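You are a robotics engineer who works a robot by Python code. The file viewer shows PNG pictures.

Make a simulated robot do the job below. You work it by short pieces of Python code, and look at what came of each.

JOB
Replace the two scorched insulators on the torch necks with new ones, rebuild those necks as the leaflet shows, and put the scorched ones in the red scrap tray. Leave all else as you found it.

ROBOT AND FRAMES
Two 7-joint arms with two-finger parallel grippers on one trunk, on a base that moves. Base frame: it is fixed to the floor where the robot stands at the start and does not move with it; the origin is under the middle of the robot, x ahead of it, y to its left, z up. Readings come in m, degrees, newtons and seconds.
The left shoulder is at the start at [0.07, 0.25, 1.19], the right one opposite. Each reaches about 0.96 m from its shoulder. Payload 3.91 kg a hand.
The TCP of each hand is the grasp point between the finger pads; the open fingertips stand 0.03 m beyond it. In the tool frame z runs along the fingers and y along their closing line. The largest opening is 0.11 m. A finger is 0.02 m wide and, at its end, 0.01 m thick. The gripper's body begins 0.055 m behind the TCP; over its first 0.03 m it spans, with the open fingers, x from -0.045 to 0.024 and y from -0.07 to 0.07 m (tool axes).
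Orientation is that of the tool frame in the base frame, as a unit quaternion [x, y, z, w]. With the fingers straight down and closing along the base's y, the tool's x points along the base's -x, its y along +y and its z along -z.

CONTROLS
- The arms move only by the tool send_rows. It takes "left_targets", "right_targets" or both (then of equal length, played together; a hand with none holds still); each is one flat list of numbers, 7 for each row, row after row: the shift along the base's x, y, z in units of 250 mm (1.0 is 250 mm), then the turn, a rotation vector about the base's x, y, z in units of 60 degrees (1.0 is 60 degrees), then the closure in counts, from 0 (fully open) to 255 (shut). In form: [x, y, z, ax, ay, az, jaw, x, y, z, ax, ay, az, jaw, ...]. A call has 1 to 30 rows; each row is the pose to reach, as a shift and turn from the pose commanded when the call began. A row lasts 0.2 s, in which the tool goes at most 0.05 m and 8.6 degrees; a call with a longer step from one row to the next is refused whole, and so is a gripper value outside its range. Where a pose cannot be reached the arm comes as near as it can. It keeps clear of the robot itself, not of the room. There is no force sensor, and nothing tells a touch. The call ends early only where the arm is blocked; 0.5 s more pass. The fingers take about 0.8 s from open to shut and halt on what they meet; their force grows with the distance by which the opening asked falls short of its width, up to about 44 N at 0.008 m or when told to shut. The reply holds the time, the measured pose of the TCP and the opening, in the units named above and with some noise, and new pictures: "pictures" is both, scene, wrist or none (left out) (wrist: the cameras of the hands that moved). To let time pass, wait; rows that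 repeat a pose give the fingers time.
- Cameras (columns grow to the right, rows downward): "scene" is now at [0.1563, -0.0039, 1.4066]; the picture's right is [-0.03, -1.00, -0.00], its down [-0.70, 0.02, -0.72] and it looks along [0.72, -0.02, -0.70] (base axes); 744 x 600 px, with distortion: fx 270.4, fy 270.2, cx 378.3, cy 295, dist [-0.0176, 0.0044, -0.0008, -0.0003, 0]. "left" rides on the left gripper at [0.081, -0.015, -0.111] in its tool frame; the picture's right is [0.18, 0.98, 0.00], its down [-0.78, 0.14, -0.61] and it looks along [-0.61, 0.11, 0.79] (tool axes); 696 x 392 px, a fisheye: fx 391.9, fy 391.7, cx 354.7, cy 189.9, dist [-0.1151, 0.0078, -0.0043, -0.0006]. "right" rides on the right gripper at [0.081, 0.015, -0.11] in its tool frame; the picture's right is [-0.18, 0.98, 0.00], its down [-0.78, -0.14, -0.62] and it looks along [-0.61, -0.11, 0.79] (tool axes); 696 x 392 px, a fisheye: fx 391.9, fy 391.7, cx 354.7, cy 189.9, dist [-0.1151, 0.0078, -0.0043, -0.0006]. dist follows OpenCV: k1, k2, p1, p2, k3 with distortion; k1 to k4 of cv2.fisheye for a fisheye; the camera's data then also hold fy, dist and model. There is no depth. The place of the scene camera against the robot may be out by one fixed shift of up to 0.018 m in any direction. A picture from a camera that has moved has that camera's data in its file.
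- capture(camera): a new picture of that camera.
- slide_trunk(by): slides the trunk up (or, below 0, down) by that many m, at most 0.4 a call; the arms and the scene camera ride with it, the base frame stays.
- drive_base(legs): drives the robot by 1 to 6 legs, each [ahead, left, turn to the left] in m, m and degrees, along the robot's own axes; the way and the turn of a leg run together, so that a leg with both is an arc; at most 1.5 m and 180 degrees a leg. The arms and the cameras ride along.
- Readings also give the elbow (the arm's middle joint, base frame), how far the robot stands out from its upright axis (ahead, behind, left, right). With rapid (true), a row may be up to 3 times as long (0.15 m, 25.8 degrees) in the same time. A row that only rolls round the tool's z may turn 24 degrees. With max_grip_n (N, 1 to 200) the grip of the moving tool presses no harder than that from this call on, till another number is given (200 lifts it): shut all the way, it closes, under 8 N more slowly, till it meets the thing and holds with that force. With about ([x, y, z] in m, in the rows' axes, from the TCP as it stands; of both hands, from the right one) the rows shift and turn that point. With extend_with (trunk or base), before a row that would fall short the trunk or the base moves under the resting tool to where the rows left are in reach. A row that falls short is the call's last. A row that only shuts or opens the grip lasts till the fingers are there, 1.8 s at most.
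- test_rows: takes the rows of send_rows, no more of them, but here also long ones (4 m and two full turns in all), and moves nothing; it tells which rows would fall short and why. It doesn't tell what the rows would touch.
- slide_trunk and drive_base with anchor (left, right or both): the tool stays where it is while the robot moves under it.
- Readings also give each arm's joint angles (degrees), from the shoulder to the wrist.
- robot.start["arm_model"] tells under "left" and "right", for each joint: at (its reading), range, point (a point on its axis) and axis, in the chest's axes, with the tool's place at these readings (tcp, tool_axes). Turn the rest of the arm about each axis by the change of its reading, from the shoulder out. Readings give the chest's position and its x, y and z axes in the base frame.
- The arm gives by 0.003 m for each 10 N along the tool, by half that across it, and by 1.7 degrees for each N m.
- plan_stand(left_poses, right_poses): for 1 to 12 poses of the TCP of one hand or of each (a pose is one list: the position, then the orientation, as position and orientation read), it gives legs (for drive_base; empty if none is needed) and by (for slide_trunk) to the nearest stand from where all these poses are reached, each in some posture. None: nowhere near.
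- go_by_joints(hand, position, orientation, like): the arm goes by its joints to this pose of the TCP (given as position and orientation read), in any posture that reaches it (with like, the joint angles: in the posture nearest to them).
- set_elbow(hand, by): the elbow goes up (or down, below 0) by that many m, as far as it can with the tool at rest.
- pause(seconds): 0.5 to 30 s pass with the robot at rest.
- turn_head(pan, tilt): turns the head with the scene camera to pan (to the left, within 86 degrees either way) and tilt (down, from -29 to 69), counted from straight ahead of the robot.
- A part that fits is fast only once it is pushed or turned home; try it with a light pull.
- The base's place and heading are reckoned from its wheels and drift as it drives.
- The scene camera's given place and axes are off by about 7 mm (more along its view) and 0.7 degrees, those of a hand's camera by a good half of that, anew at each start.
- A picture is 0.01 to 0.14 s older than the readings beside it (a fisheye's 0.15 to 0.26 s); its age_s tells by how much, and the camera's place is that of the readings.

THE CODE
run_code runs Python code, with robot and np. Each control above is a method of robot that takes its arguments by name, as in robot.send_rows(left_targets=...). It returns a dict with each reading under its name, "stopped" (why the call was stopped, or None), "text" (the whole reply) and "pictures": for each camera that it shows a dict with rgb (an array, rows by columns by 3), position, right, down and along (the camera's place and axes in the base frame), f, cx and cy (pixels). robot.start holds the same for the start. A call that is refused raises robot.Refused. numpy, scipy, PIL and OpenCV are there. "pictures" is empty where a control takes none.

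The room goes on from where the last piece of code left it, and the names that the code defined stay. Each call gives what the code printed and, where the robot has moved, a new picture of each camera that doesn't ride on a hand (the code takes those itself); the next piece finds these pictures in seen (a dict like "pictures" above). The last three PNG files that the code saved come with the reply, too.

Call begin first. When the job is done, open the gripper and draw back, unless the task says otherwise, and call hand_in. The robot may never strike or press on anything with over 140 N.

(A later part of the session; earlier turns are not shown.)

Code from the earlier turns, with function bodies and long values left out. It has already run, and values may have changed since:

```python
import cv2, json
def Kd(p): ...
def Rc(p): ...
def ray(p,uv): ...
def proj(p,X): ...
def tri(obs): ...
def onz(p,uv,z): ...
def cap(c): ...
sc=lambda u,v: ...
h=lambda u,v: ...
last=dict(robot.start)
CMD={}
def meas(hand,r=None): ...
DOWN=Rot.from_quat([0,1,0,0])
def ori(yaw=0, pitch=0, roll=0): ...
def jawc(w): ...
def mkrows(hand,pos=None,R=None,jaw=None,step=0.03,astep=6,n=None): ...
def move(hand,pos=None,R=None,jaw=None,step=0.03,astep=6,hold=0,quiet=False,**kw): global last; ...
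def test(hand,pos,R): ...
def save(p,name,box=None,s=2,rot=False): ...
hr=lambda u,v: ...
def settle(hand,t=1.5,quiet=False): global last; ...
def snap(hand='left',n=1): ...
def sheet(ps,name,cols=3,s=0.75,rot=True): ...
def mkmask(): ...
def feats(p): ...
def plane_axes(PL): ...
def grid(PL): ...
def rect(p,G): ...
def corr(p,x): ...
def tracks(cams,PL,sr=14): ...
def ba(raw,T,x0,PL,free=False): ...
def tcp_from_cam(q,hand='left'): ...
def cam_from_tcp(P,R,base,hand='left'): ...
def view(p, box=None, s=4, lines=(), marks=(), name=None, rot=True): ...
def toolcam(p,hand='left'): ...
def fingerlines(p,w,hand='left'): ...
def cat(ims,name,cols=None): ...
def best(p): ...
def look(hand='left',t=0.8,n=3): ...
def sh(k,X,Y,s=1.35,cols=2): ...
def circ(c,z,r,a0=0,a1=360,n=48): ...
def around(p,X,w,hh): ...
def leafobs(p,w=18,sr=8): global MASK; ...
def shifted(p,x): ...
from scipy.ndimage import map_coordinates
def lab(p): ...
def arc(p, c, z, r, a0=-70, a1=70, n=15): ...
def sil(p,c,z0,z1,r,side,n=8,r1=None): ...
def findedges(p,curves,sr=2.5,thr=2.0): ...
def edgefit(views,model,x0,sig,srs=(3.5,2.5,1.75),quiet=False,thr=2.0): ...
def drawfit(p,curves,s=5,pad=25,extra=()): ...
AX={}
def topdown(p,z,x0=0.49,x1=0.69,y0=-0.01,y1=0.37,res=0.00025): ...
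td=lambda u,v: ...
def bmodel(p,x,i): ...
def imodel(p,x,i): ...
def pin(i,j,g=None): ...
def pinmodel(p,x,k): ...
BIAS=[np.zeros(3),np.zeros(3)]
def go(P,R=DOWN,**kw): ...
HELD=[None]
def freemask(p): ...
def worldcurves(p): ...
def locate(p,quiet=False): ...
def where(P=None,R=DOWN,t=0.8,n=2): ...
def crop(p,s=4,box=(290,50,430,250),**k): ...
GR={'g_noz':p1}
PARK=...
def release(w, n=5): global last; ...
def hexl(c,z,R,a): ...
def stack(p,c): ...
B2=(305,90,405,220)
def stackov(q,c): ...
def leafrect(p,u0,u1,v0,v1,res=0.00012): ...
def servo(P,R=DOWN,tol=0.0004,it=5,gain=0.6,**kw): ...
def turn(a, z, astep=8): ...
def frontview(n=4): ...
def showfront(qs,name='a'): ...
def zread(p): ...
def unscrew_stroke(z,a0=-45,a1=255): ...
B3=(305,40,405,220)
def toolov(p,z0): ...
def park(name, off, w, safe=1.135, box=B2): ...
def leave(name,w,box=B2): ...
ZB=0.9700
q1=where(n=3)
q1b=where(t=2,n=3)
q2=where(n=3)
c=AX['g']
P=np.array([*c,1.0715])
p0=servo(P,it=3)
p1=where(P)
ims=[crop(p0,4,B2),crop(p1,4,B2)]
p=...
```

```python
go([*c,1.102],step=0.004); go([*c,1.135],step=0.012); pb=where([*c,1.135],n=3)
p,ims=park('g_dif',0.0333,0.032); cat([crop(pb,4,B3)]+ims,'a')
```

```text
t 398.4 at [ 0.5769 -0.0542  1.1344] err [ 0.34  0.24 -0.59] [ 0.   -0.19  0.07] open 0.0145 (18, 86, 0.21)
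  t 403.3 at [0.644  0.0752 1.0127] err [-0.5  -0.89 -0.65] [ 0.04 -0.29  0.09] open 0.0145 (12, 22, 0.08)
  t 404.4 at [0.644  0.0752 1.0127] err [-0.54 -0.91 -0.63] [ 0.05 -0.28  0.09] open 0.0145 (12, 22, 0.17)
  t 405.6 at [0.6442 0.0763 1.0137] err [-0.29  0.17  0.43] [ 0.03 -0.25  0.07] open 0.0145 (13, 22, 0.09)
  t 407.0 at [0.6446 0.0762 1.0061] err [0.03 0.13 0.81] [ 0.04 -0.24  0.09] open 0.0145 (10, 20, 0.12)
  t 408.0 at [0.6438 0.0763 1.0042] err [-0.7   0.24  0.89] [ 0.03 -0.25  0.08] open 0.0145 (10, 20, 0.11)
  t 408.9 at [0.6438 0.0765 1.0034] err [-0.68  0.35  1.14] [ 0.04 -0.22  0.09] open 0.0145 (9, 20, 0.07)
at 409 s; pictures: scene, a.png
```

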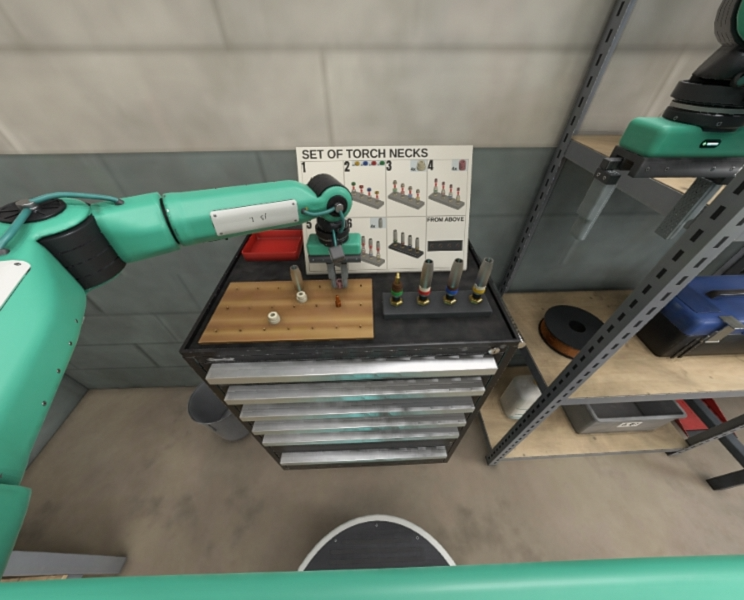

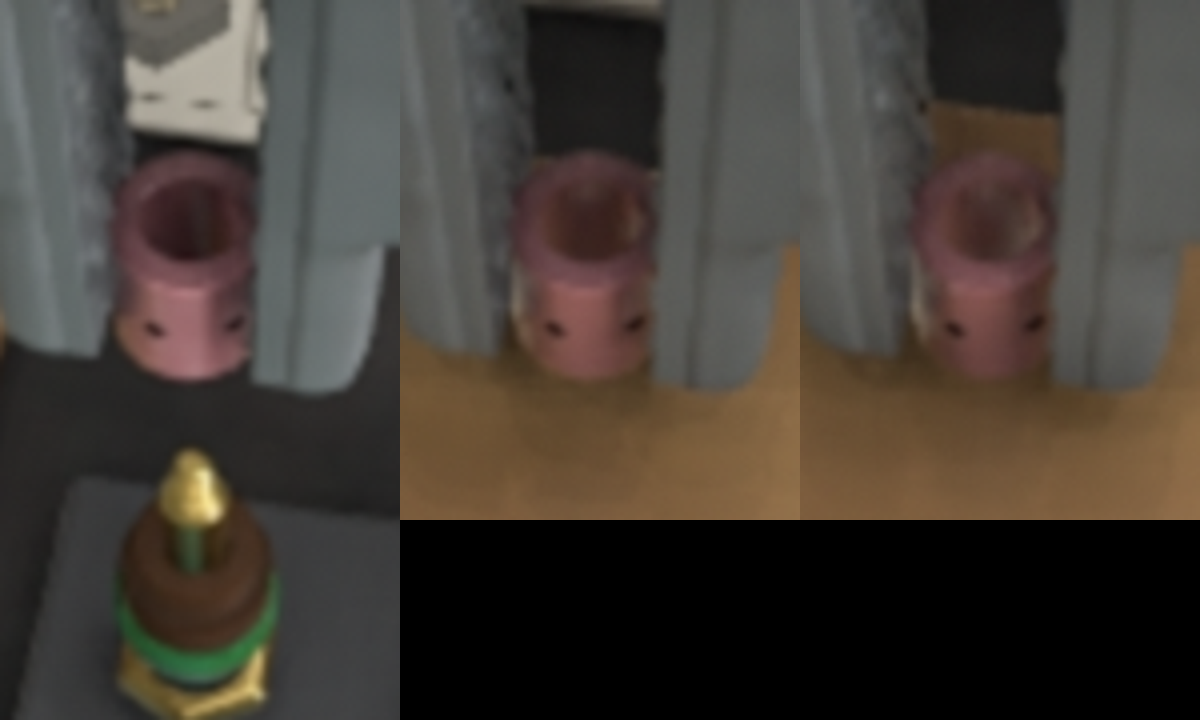

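```python
p,ims=leave('g_dif',0.032)
c=AX['g']; P=np.array([*c,1.0605])
go([*PARK['g_dif'],1.135]); go([*c,1.135],jaw=jawc(0.034)); go([*c,1.08],step=0.015); go(P,step=0.006); p0=servo(P,it=3)
move('left',jaw=255,max_grip_n=25,quiet=True); HELD[0]=(0.012,0.041)
p1=where(P); GR['g_old']=p1
B4=(305,70,405,200)
ims+=[crop(p0,4,B4),crop(p1,4,B4)]
for dz in (0.003,0.008):
    go(P+[0,0,dz],step=0.002); p=where(P+[0,0,dz]); ims.append(crop(p,4,B4))
    if p['tcp'][2]<P[2]+dz-0.003: break
cat(ims,'a',3)
```

```text
t 410.6 at [0.6448 0.0765 1.0033] err [0.25 0.44 1.  ] [0.2  0.14 0.07] open 0.0318 (8, 21, 0.07)
  t 412.3 at [0.6436 0.0768 1.048 ] err [-0.94  0.71  0.73] [0.23 0.14 0.06] open 0.0318 (22, 27, 0.06)
  t 418.3 at [ 0.5773 -0.0526  1.0614] err [0.74 1.88 0.87] [0.19 0.29 0.18] open 0.0343 (1, 76, 0.19)
  t 419.7 at [ 0.5763 -0.0534  1.0604] err [-0.28  1.05 -0.08] [-0.22 -0.09  0.21] open 0.0343 (1, 78, 0.2)
  t 421.0 at [ 0.5764 -0.0545  1.0605] err [-0.17 -0.05 -0.02] [-0.23 -0.09  0.21] open 0.0343 (1, 80, 0.18)
  t 423.5 at [ 0.5773 -0.0547  1.0607] err [ 0.69 -0.23  0.17] [ 0.1   0.3  -0.04] open 0.017 (0, 67, 0.13)
  t 425.0 at [ 0.5776 -0.0544  1.0631] err [ 0.98  0.05 -0.39] [ 0.08  0.28 -0.03] open 0.017 (1, 68, 0.14)
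  t 426.6 at [ 0.5778 -0.0544  1.0678] err [ 1.21  0.05 -0.65] [ 0.09  0.32 -0.04] open 0.017 (1, 72, 0.2)
at 427 s; pictures: scene, a.png
```

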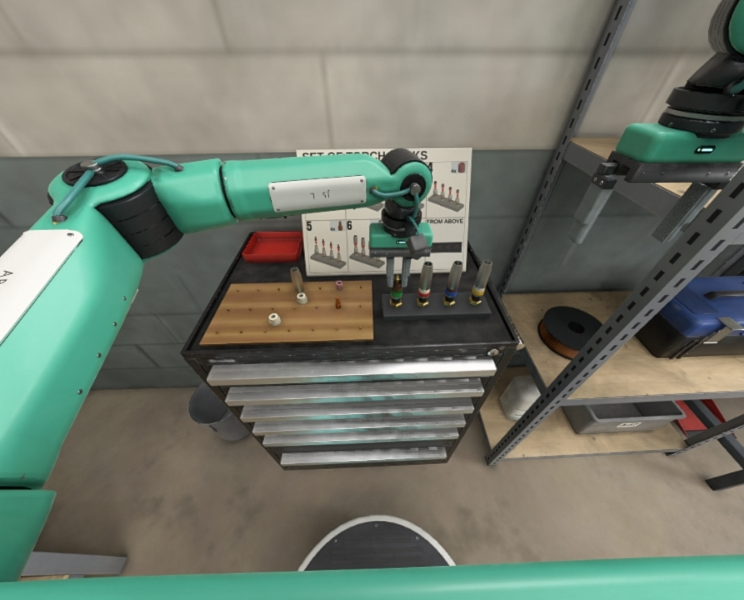

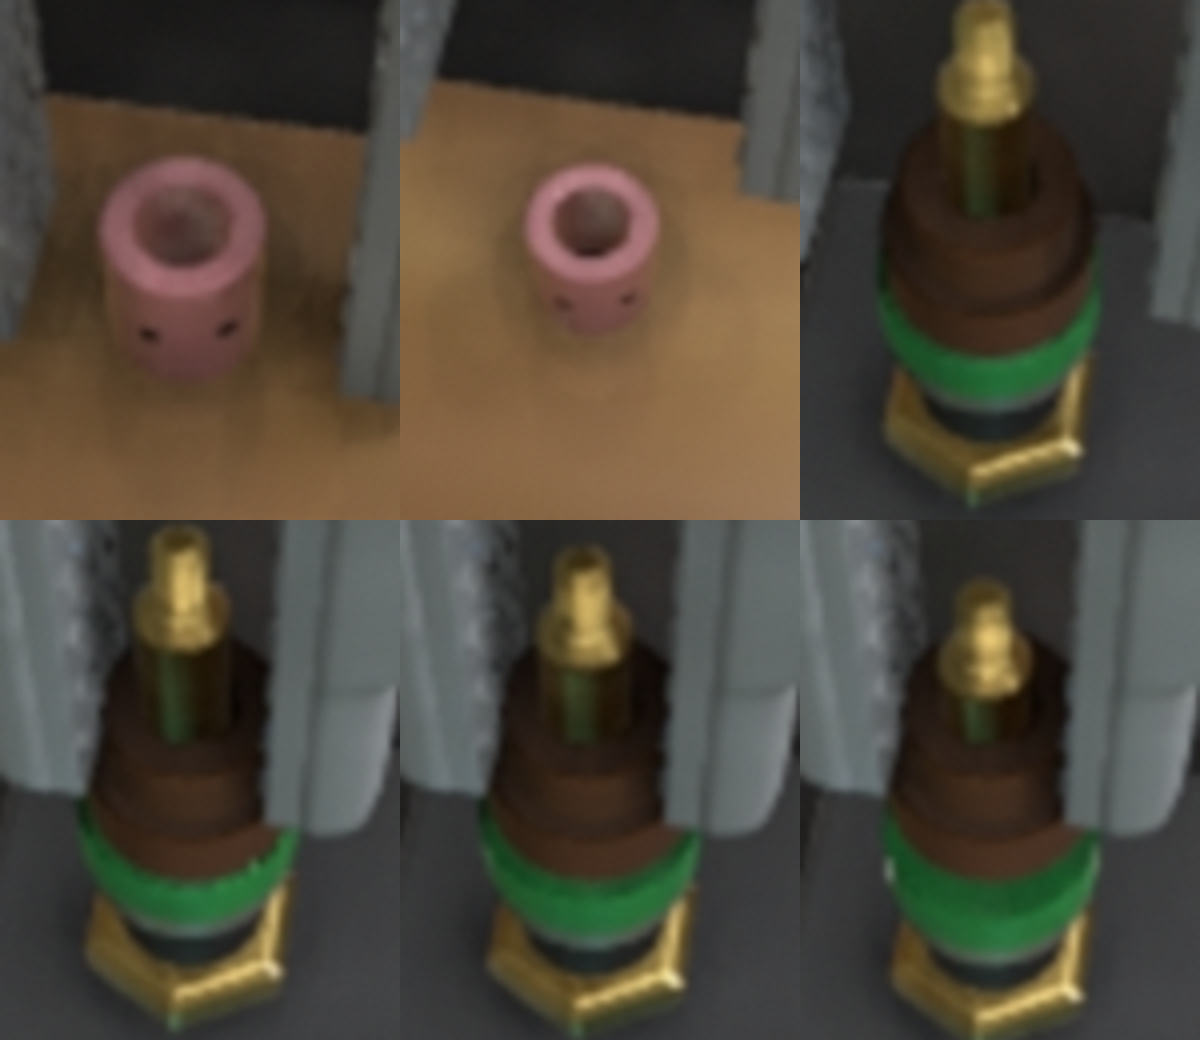

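```python
go([*c,1.110],step=0.004); go([*c,1.14],step=0.012); pb=where([*c,1.14],n=3); POST_G=pb
p,ims=park('g_old',0.0403,0.034,safe=1.14,box=B4); cat([crop(pb,4,(305,20,405,200))]+ims,'a'); save(p,'b',rot=True); print(last['chest position'],last['left_joint angles'])
```

```text
t 431.2 at [ 0.5774 -0.0542  1.14  ] err [ 0.83  0.25 -0.01] [ 0.08  0.27 -0.06] open 0.017 (17, 81, 0.22)
  t 437.9 at [0.5778 0.2732 1.0219] err [ 0.78 -1.62  1.64] [-0.02  0.2  -0.12] open 0.017 (11, 20, 0.1)
  t 439.4 at [0.5777 0.2739 1.0206] err [ 0.59 -0.89  0.26] [-0.04  0.16 -0.16] open 0.017 (12, 16, 0.08)
  t 440.4 at [0.5777 0.2738 1.0206] err [ 0.64 -0.96  0.31] [-0.04  0.16 -0.17] open 0.017 (12, 16, 0.1)
  t 442.0 at [0.5772 0.2747 1.0122] err [ 0.14 -0.08 -0.08] [-0.03  0.17 -0.17] open 0.017 (12, 15, 0.1)
  t 443.0 at [0.5773 0.2743 1.0102] err [ 0.19 -0.46 -0.12] [-0.03  0.19 -0.16] open 0.017 (12, 15, 0.08)
  t 444.4 at [0.5767 0.275  1.01  ] err [-0.39  0.19  0.66] [-0.03  0.14 -0.19] open 0.017 (12, 15, 0.07)
  t 445.2 at [0.5768 0.2748 1.0099] err [-0.3   0.03  1.64] [ 0.08  0.12 -0.19] open 0.017 (12, 15, 0.1)
[0.0032, -0.0007, 1.1943] [96.0, 52.2, -97.0, 104.4, -87.1, 87.0, -128.2]
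at 445 s; pictures: scene, a.png, b.png
```

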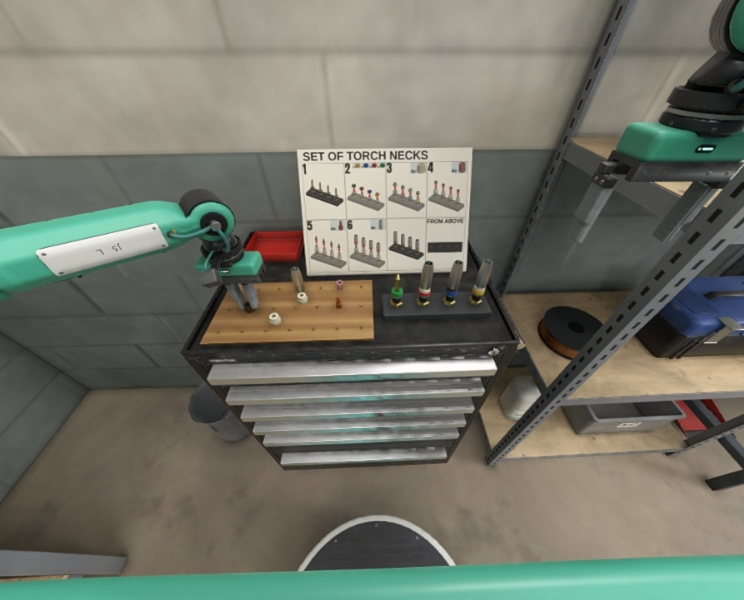

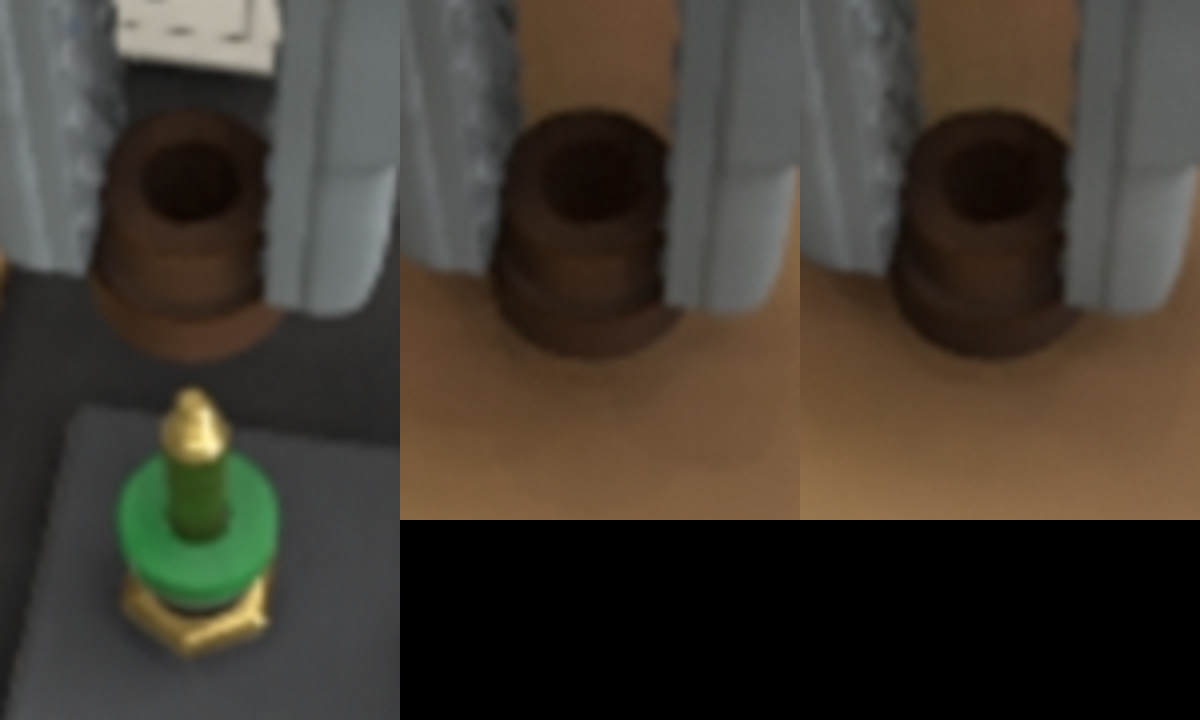

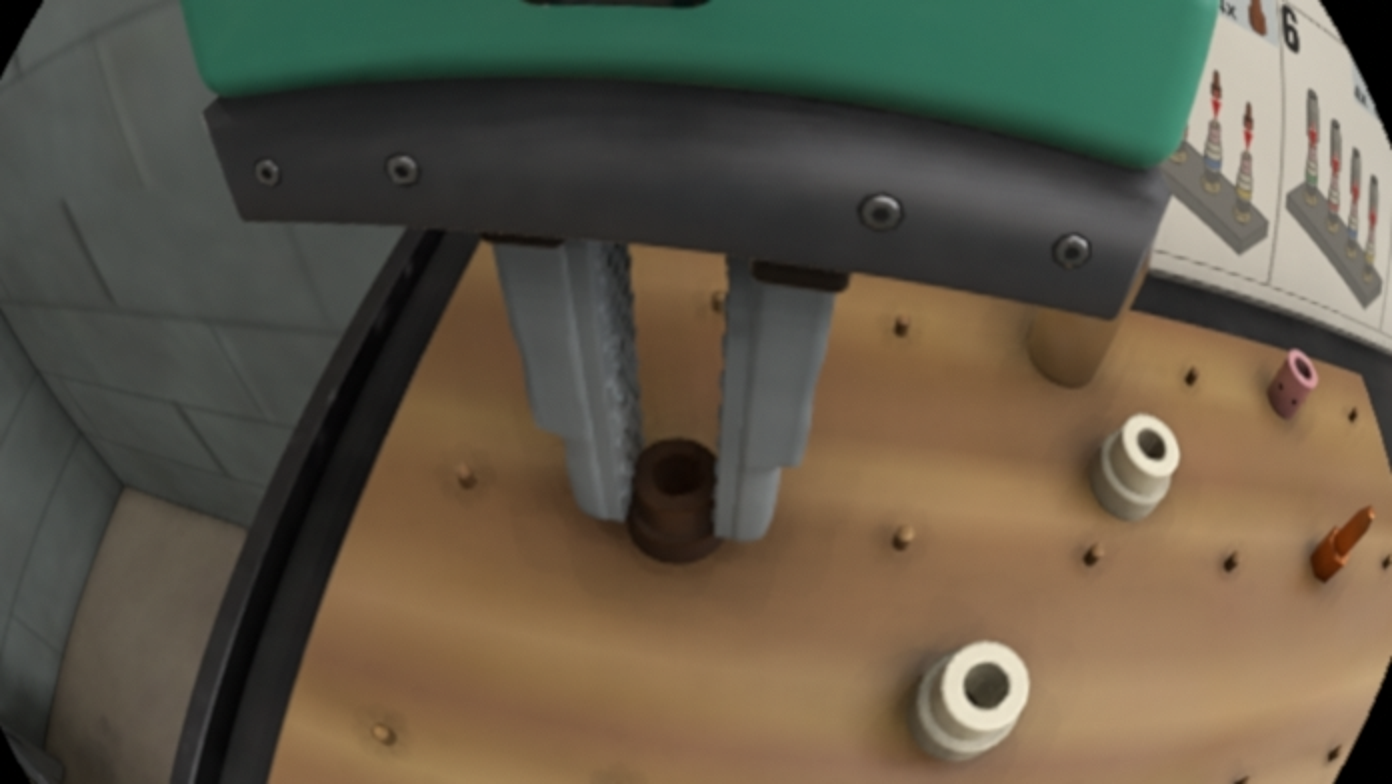

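```python
p,ims=leave('g_old',0.034,B4)
def ins_model(zb):
    def m(p,x,i):
        c=x[:2]; return [arc(p,c,zb+0.0174,0.0046,-180,180,25),arc(p,c,zb+0.0174,0.00925,-180,180,31),arc(p,c,zb+0.008,0.0116,-80,80),arc(p,c,zb,0.0116,-70,70)]
    return m
def find_white(p,guess,rad=0.03):
    g=cv2.cvtColor(p['rgb'],cv2.COLOR_RGB2Lab).astype(float)
    xs=np.arange(-rad,rad,0.001); G=np.array([[guess[0]+a,guess[1]+b] for a in xs for b in xs]); ang=np.linspace(0,2*np.pi,16,endpoint=False)
    sc_=0
    for r,w in ((0.007,1),(0.002,-0.7)):
        X=np.concatenate([G[:,None]+r*np.c_[np.cos(ang),np.sin(ang)][None],np.full((len(G),16,1),ZB+0.0174)],2)
        uv=proj(p,X.reshape(-1,3)); sc_=sc_+w*map_coordinates(g[...,0],[uv[:,1],uv[:,0]],order=1).reshape(-1,16).mean(1)
    return G[sc_.argmax()]
go([*PARK['g_old'],1.09],step=0.02); go([0.60,0.158,1.09]); go([0.60,0.158,1.05],step=0.02); q=where(n=3)
g=find_white(q,[0.602,0.158]); x=edgefit([q],ins_model(ZB),g,[.003,.003]); N1=x
cat(ims+[drawfit(q,ins_model(ZB)(q,x,0),5,20)],'a'); save(q,'b',rot=True)
```

```text
t 447.1 at [0.5761 0.2744 1.008 ] err [-0.97 -0.34 -0.33] [ 0.23 -0.19 -0.14] open 0.0342 (11, 13, 0.06)
  t 448.9 at [0.5754 0.2749 1.0537] err [-1.67  0.11  0.42] [ 0.18 -0.15 -0.13] open 0.0342 (25, 24, 0.08)
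  fit [601.88, 161.04] n 81 med 0.16
at 453 s; pictures: scene, a.png, b.png
```

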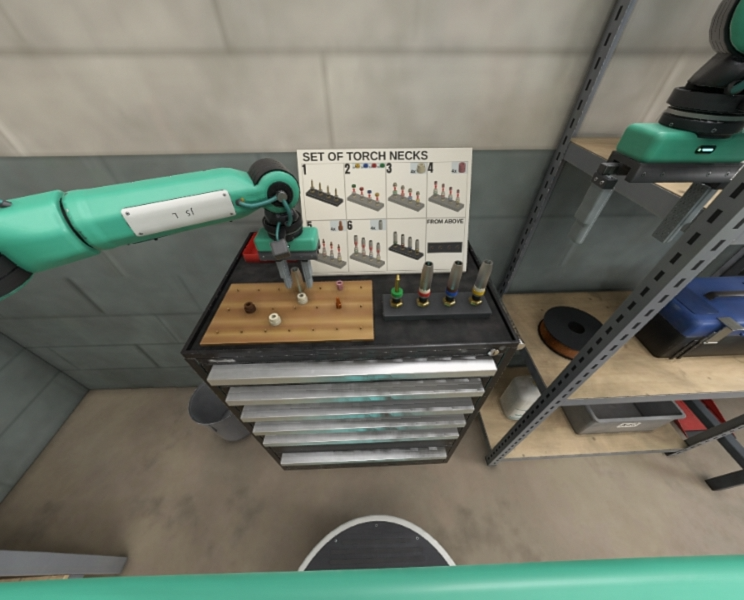

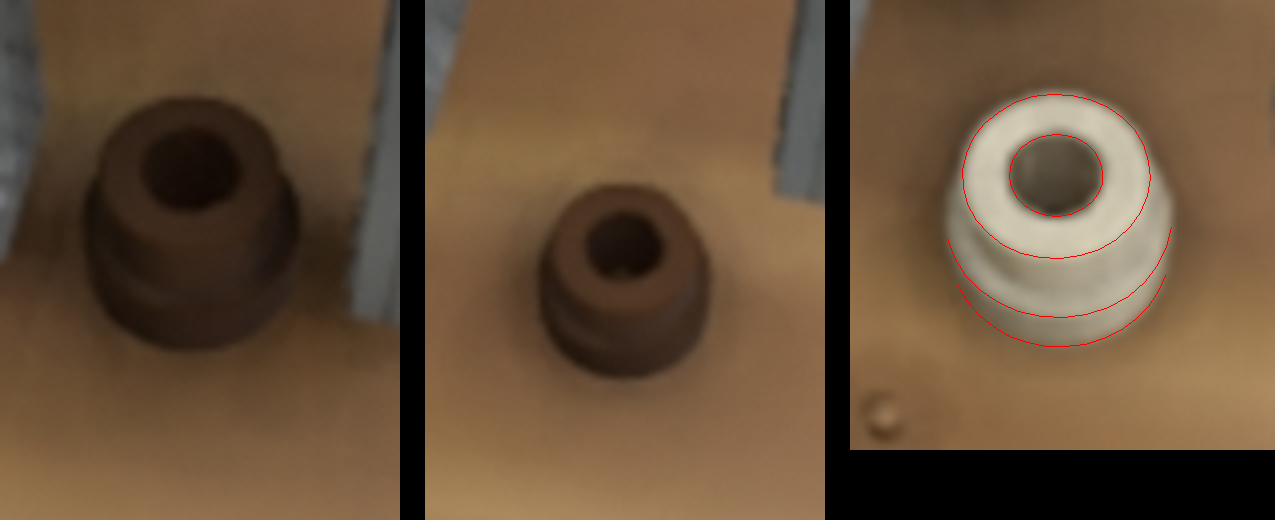

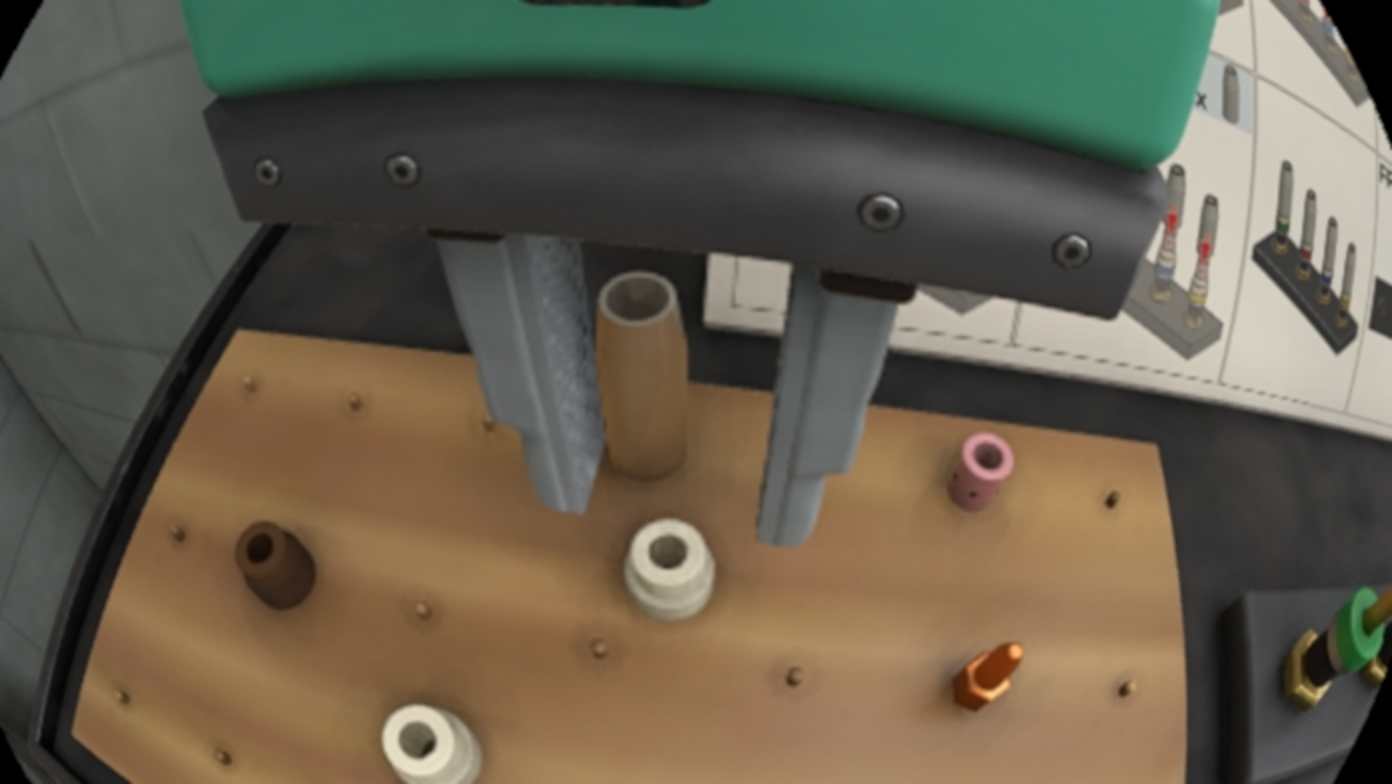

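```python
P=np.array([*N1,1.010])
go([*N1,1.03],step=0.01); q=where(); x=edgefit([q],ins_model(ZB),N1,[.003,.003]); assert np.linalg.norm(x-N1)<0.002
P[:2]=x; go(P,step=0.006); p0=servo(P,it=3,tol=0.0005); x=edgefit([p0],ins_model(ZB),x,[.003,.003])
move('left',jaw=255,max_grip_n=25,quiet=True); HELD[0]=(0.012,0.041)
p1=where(P)
def held_ins(p,zb):
    def m(p,x,i):
        c=x[:2]; return [arc(p,c,zb-0.0174,0.0046,-180,180,25),arc(p,c,zb-0.0174,0.00925,-50,50,11),arc(p,c,zb-0.0174,0.00925,130,230,11),arc(p,c+x[2:4],zb,0.0116,-50,50)]
    q=toolcam(p); x=edgefit([q],m,[0,0,0,0],[.002,.002,.0005,.0005]); return x,drawfit(q,m(q,x,0),5,15)
zb=p1['tcp'][2]-ZB
x1,im1=held_ins(p1,zb)
go(P+[0,0,0.03],step=0.008); go([*P[:2],1.135],step=0.02); p2=where([*P[:2],1.135])
x2_,im2=held_ins(p2,zb); print(zb)
cat([crop(p0,4,B4),im1,im2],'a')
```

```text
fit [601.87, 160.96] n 84 med 0.23
  t 457.0 at [0.6019 0.1597 1.0092] err [ 0.06 -1.25 -0.76] [ 0.2  -0.16 -0.08] open 0.0342 (10, 29, 0.1)
  t 458.5 at [0.6015 0.1601 1.0094] err [-0.35 -0.84 -0.64] [ 0.21 -0.16 -0.08] open 0.0342 (10, 30, 0.1)
  t 459.7 at [0.6017 0.1607 1.0096] err [-0.14 -0.27 -0.41] [ 0.23 -0.17 -0.06] open 0.0342 (10, 29, 0.09)
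  fit [601.83, 160.93] n 83 med 0.24
  t 461.9 at [0.6021 0.1605 1.0105] err [ 0.23 -0.42  0.51] [-0.16  0.12 -0.1 ] open 0.0163 (10, 31, 0.08)
  fit [-0.64, -0.01, -0.41, -0.24] n 52 med 0.12
  t 465.4 at [0.6013 0.162  1.1348] err [-0.58  1.05 -0.21] [-0.14  0.08 -0.11] open 0.0163 (57, 46, 0.11)
  fit [-0.77, 0.0, -0.04, -0.19] n 56 med 0.19
0.040510062549461434
at 465 s; pictures: scene, a.png
```

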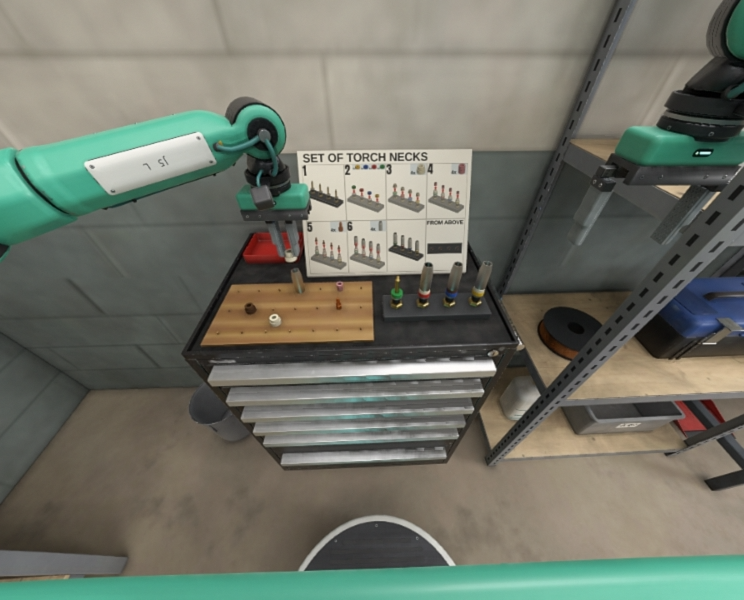

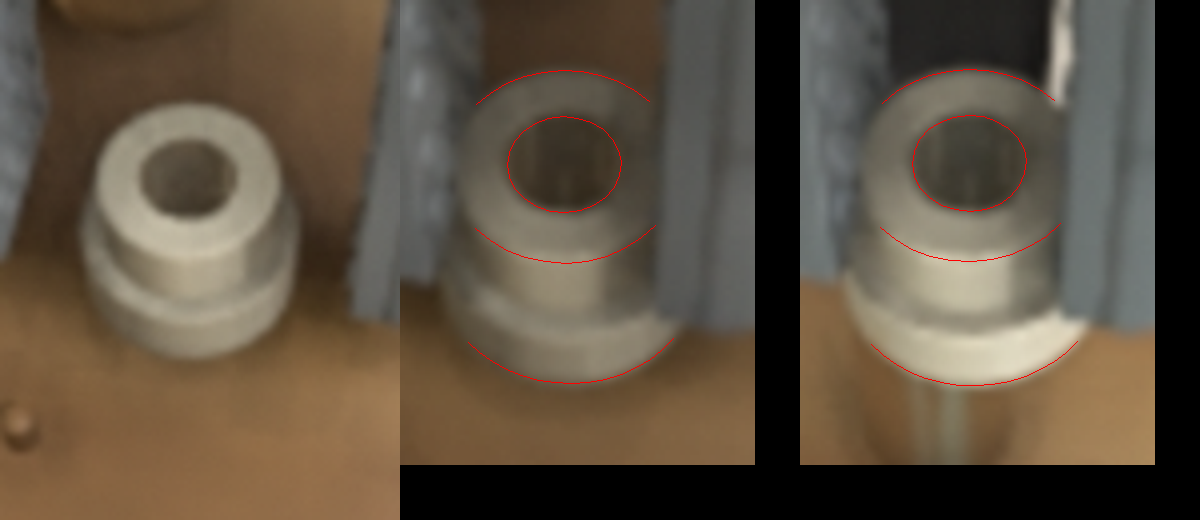

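```python
def lower(c,zs,box,step=0.003,lag=0.0018,R=DOWN,t=0.5):
    ims=[]
    for z in zs:
        go([*c,z],R,step=step); p=where([*c,z],R,t=t); ims.append(crop(p,3,box))
        e=p['tcp']-[*c,z]
        if e[2]>lag: print('  resistance'); break
        BIAS[0][:2]-=0.5*e[:2]*(np.abs(e[:2])>0.0004)
    return p,ims
c=AX['g']+[-0.0005,0]
go([*c,1.135]); go([*c,1.11],step=0.008); p0=servo([*c,1.11])
B5=(305,40,405,200)
p,ims=lower(c,[1.102,1.096,1.090,1.080,1.068,1.0625],B5)
cat([crop(p0,3,B5)]+ims,'a',4)
```

```text
t 470.4 at [ 0.5754 -0.0519  1.1091] err [-0.73  2.59 -0.93] [-0.17  0.08 -0.09] open 0.0163 (7, 80, 0.19)
  t 471.9 at [ 0.576  -0.0535  1.1102] err [-0.13  0.98  0.22] [-0.19  0.12 -0.1 ] open 0.0163 (6, 81, 0.2)
  t 473.0 at [ 0.5764 -0.0536  1.1104] err [0.31 0.88 0.36] [-0.21  0.1  -0.1 ] open 0.0163 (7, 81, 0.2)
  t 474.2 at [ 0.5767 -0.0547  1.1103] err [ 0.56 -0.25  0.27] [-0.2   0.09 -0.11] open 0.0163 (7, 79, 0.18)
  t 475.6 at [ 0.576  -0.0546  1.1103] err [-0.1  -0.19  0.34] [-0.22  0.1  -0.11] open 0.0163 (7, 82, 0.17)
  t 477.0 at [ 0.5756 -0.0552  1.1017] err [-0.53 -0.7  -0.3 ] [-0.2   0.09 -0.11] open 0.0163 (3, 78, 0.15)
  t 478.4 at [ 0.5762 -0.0545  1.0957] err [ 0.07 -0.   -0.28] [-0.2   0.06 -0.1 ] open 0.0163 (3, 80, 0.17)
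  t 479.9 at [ 0.5764 -0.0547  1.089 ] err [ 0.29 -0.2  -0.95] [ 0.1   0.18 -0.09] open 0.0163 (2, 77, 0.17)
  t 481.5 at [ 0.5756 -0.0544  1.0798] err [-0.47  0.05 -0.23] [-0.08  0.02 -0.12] open 0.0163 (2, 75, 0.12)
  t 483.3 at [ 0.5761 -0.0537  1.0683] err [-0.02  0.8   0.29] [-0.1  0.1 -0.1] open 0.0163 (2, 71, 0.15)
  t 484.6 at [ 0.5766 -0.0547  1.0627] err [ 0.48 -0.25  0.24] [-0.04  0.16 -0.1 ] open 0.0163 (1, 68, 0.12)
at 485 s; pictures: scene, a.png
```

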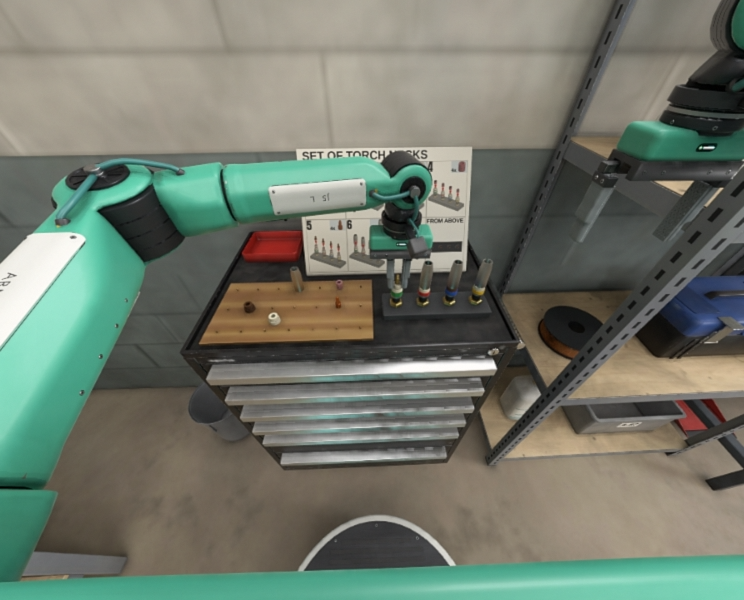

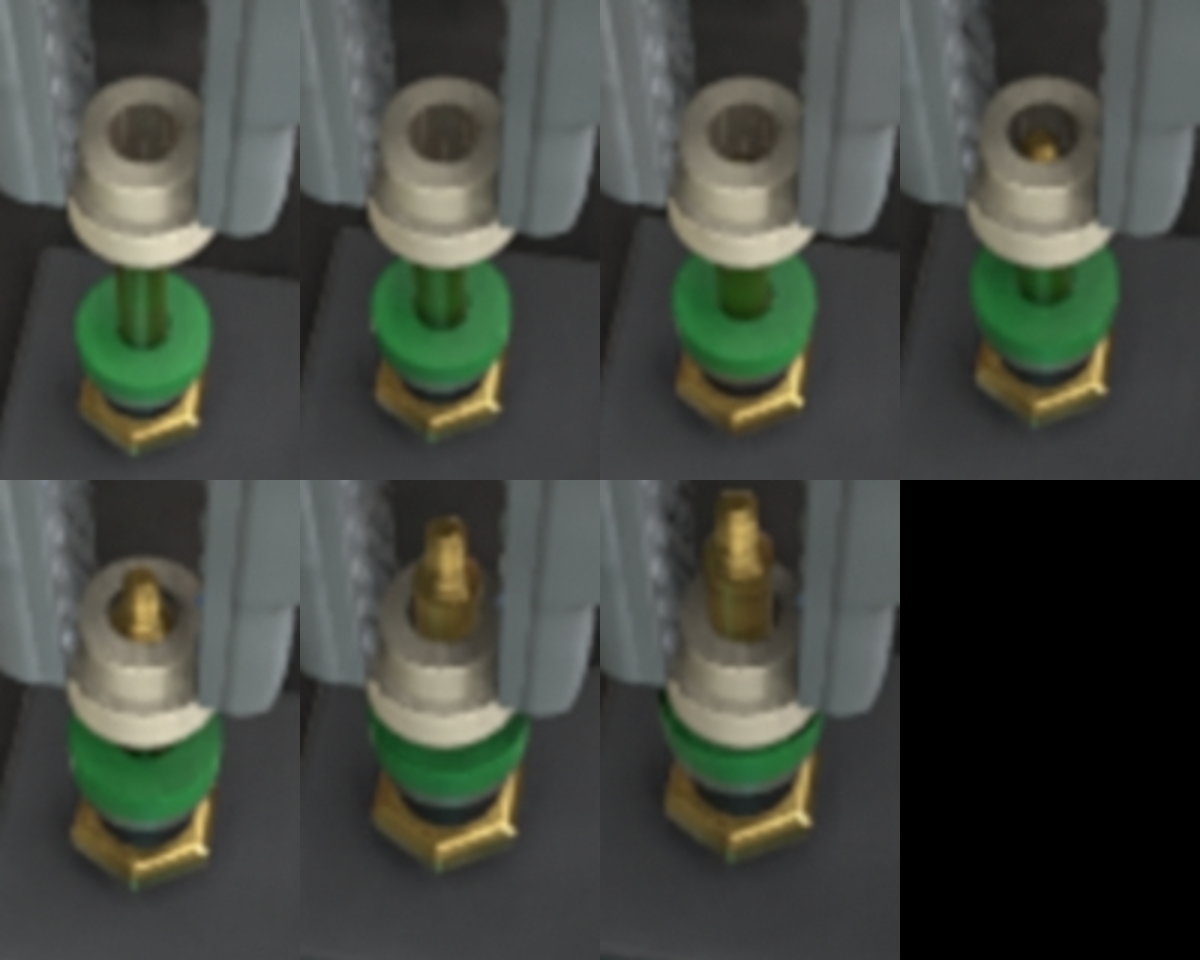

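```python
p,ims=lower(c,[1.0605,1.059,1.058],B5,step=0.002,lag=0.0025)
go([*c,1.060],step=0.002); release(0.034,4); p=where([*c,1.060]); x=edgefit([p],ins_model(1.0203),AX['g'],[.002,.002]); ims.append(drawfit(p,ins_model(1.0203)(p,x,0),4,20))
go([*c,1.14],step=0.012); cat(ims,'a')
S=cap('scene'); print('post foot',onz(S,(490,463),0.0),'shelf corner',onz(S,(567,405),0.0)); print(last['right_position'],last['right_elbow'])
test('right',np.array(CMD['right'][0])+[-0.10,0,0.0],CMD['right'][1])
```

```text
t 485.8 at [ 0.5759 -0.0547  1.0608] err [-0.21 -0.23  0.35] [-0.08  0.12 -0.1 ] open 0.0163 (0, 68, 0.11)
  t 486.8 at [ 0.5758 -0.0544  1.0608] err [-0.33  0.08  1.82] [-0.19  0.05 -0.14] open 0.0163 (0, 67, 0.11)
  t 487.8 at [ 0.5758 -0.0544  1.0607] err [-0.29  0.05  2.73] [-0.1   0.03 -0.11] open 0.0163 (0, 67, 0.12)
  resistance
  t 490.4 at [ 0.5756 -0.0549  1.0597] err [-0.51 -0.49 -0.27] [ 0.24 -0.13 -0.06] open 0.0342 (0, 76, 0.16)
  fit [576.58, -54.74] n 61 med 0.21
post foot [ 0.48965416 -0.5249863   0.        ] shelf corner [ 0.74494167 -1.02206761  0.        ]
[0.4559, -0.3375, 1.2486] [0.249, -0.5967, 1.2773]
every row is in reach
at 492 s; pictures: scene, a.png
```

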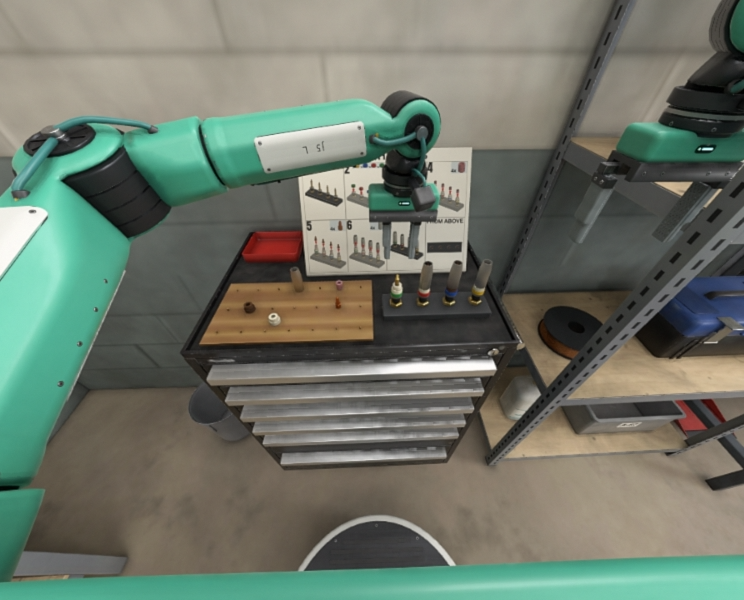

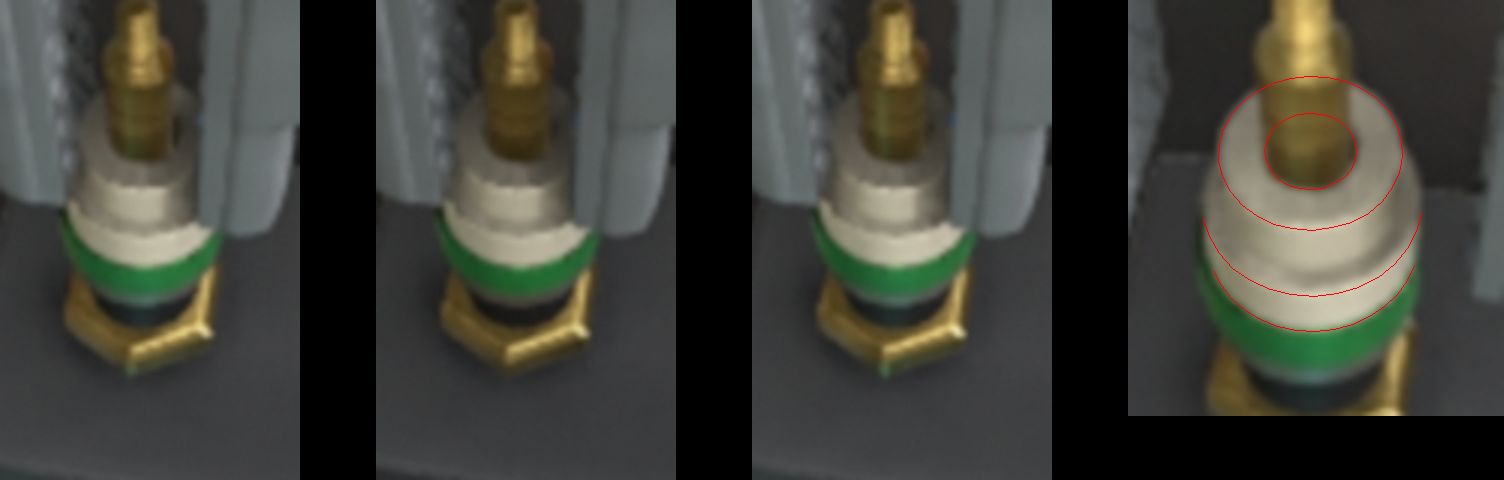

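```python
r=move('right',np.array(CMD['right'][0])+[-0.08,0,0.0]); print(r['right_elbow'])
c=AX['b']; P=np.array([*c,1.078])
go([*c,1.14],jaw=jawc(0.042)); p=servo([*c,1.135],it=3); go([*c,1.10],step=0.012); go(P,step=0.008); p0=servo(P,it=3)
move('left',jaw=255,max_grip_n=200,quiet=True); HELD[0]=(0.012,0.05)
p1=where(P); GR['b_noz']=p1; ims=[crop(p0,3),crop(p1,3)]
for dz in (0.006,0.014):
    go(P+[0,0,dz],step=0.002); p=where(P+[0,0,dz]); ims.append(crop(p,3))
cat(ims,'a'); print(last['left_joint angles'])
```

```text
right t 493.8 pos [ 0.3743 -0.3368  1.2508] err mm [-1.2  0.9  2.1] rot err [0. 0. 0.] open 0.1101
[0.2015, -0.6213, 1.2766]
  t 496.7 at [ 0.5796 -0.1742  1.1344] err [ 1.28 -0.4  -0.57] [ 0.3  -0.01 -0.07] open 0.0424 (36, 82, 0.24)
  t 497.9 at [ 0.5789 -0.1733  1.1345] err [ 0.65  0.47 -0.49] [ 0.29 -0.   -0.07] open 0.0424 (36, 80, 0.18)
  t 499.1 at [ 0.5781 -0.1736  1.1354] err [-0.24  0.2   0.38] [ 0.3  -0.05 -0.09] open 0.0424 (36, 82, 0.22)
  t 502.2 at [ 0.5762 -0.1742  1.0779] err [-2.06 -0.37 -0.1 ] [-0.12 -0.02 -0.09] open 0.0424 (18, 81, 0.22)
  t 503.4 at [ 0.5775 -0.1744  1.0776] err [-0.84 -0.58 -0.37] [-0.08  0.01 -0.1 ] open 0.0424 (18, 80, 0.2)
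  t 504.9 at [ 0.5782 -0.1737  1.0776] err [-0.14  0.13 -0.44] [-0.06  0.03 -0.08] open 0.0424 (18, 76, 0.23)
  t 506.2 at [ 0.5784 -0.1737  1.0776] err [ 0.13  0.14 -0.37] [0.02 0.13 0.27] open 0.0228 (19, 69, 0.2)
  t 508.0 at [ 0.5784 -0.1735  1.0805] err [ 0.05  0.29 -3.55] [-0.04  0.04  0.19] open 0.0228 (19, 73, 0.2)
  t 509.8 at [ 0.5785 -0.1737  1.0887] err [ 0.18  0.1  -3.3 ] [0.08 0.05 0.2 ] open 0.0228 (20, 71, 0.17)
[101.6, -7.3, -92.7, 67.7, -78.1, 90.5, -105.0]
at 510 s; pictures: scene, a.png
```

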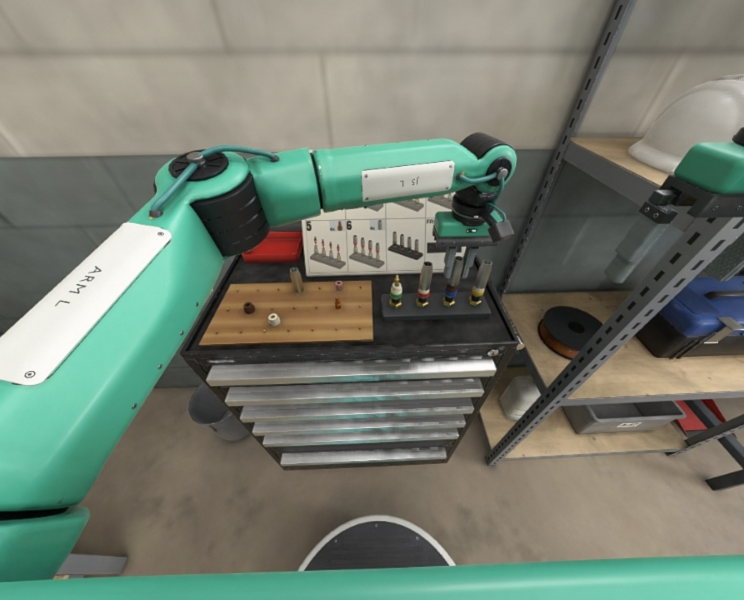

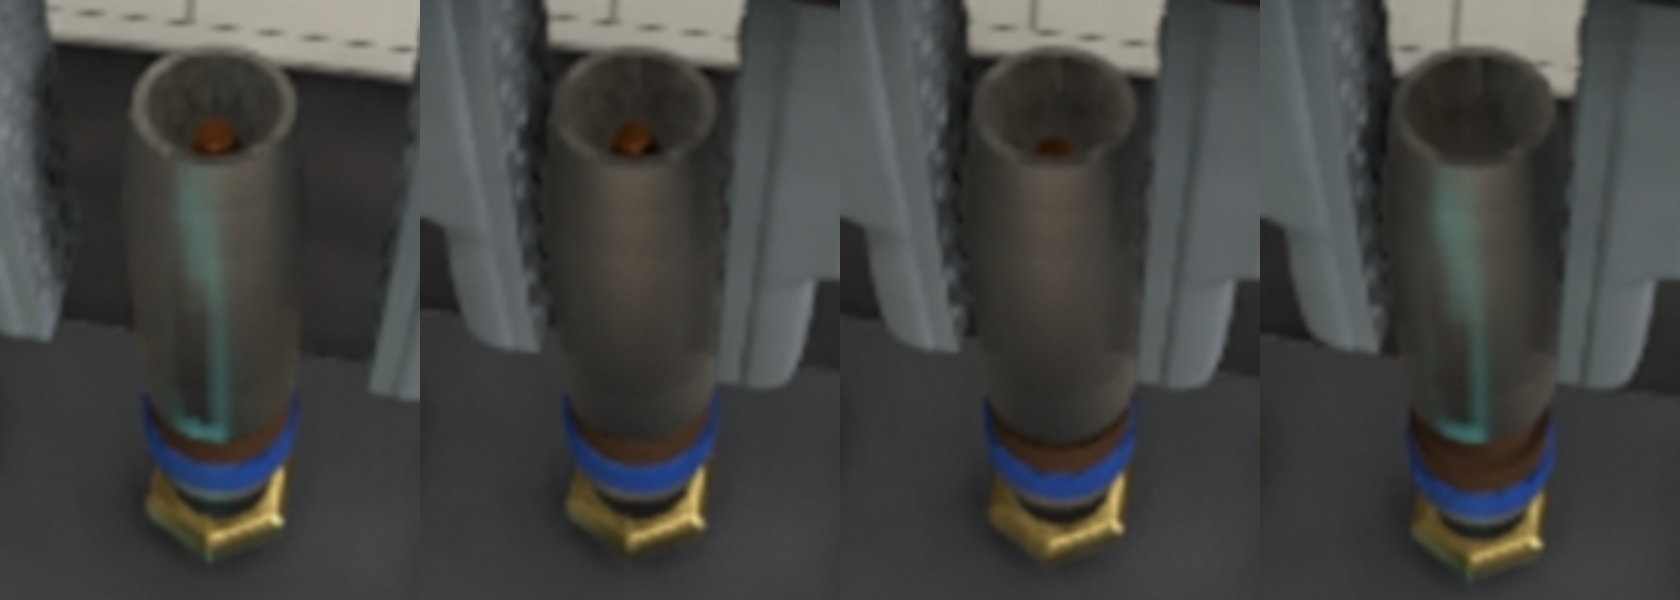

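```python
go(P+[0,0,0.022],step=0.002); p=where(P+[0,0,0.022]); go([*c,1.135],step=0.006); go([*c,1.165],step=0.01); pb=where([*c,1.165])
BN=(290,50,430,250)
p,ims=park('b_noz',0.0478,0.04,safe=1.165,box=BN); cat([crop(pb,4,(290,10,430,250))]+ims,'a')
```

```text
t 511.8 at [ 0.5793 -0.1736  1.1007] err [0.99 0.21 0.72] [0.   0.09 0.21] open 0.0228 (21, 79, 0.18)
  t 515.2 at [ 0.5787 -0.1733  1.1657] err [0.42 0.5  0.71] [-0.05  0.09  0.19] open 0.0228 (43, 81, 0.22)
  t 523.0 at [0.6417 0.2738 1.0286] err [-0.06 -1.91  0.82] [-0.04  0.03  0.11] open 0.0228 (20, 17, 0.27)
  t 524.1 at [0.6418 0.2744 1.0286] err [ 0.07 -1.28  0.76] [-0.01  0.03  0.13] open 0.0228 (20, 17, 0.25)
  t 525.4 at [0.6423 0.2754 1.0275] err [ 0.55 -0.31 -0.35] [-0.02  0.06  0.08] open 0.0228 (21, 16, 0.2)
  t 526.9 at [0.6418 0.2766 1.0197] err [ 0.04  0.93 -0.12] [-0.04  0.03  0.09] open 0.0228 (21, 14, 0.18)
  t 527.9 at [0.6429 0.2762 1.018 ] err [1.2  0.5  0.19] [0.   0.04 0.1 ] open 0.0228 (21, 14, 0.17)
  t 528.9 at [0.6429 0.2761 1.018 ] err [1.19 0.4  1.18] [0.02 0.03 0.11] open 0.0228 (21, 14, 0.17)
at 529 s; pictures: scene, a.png
```

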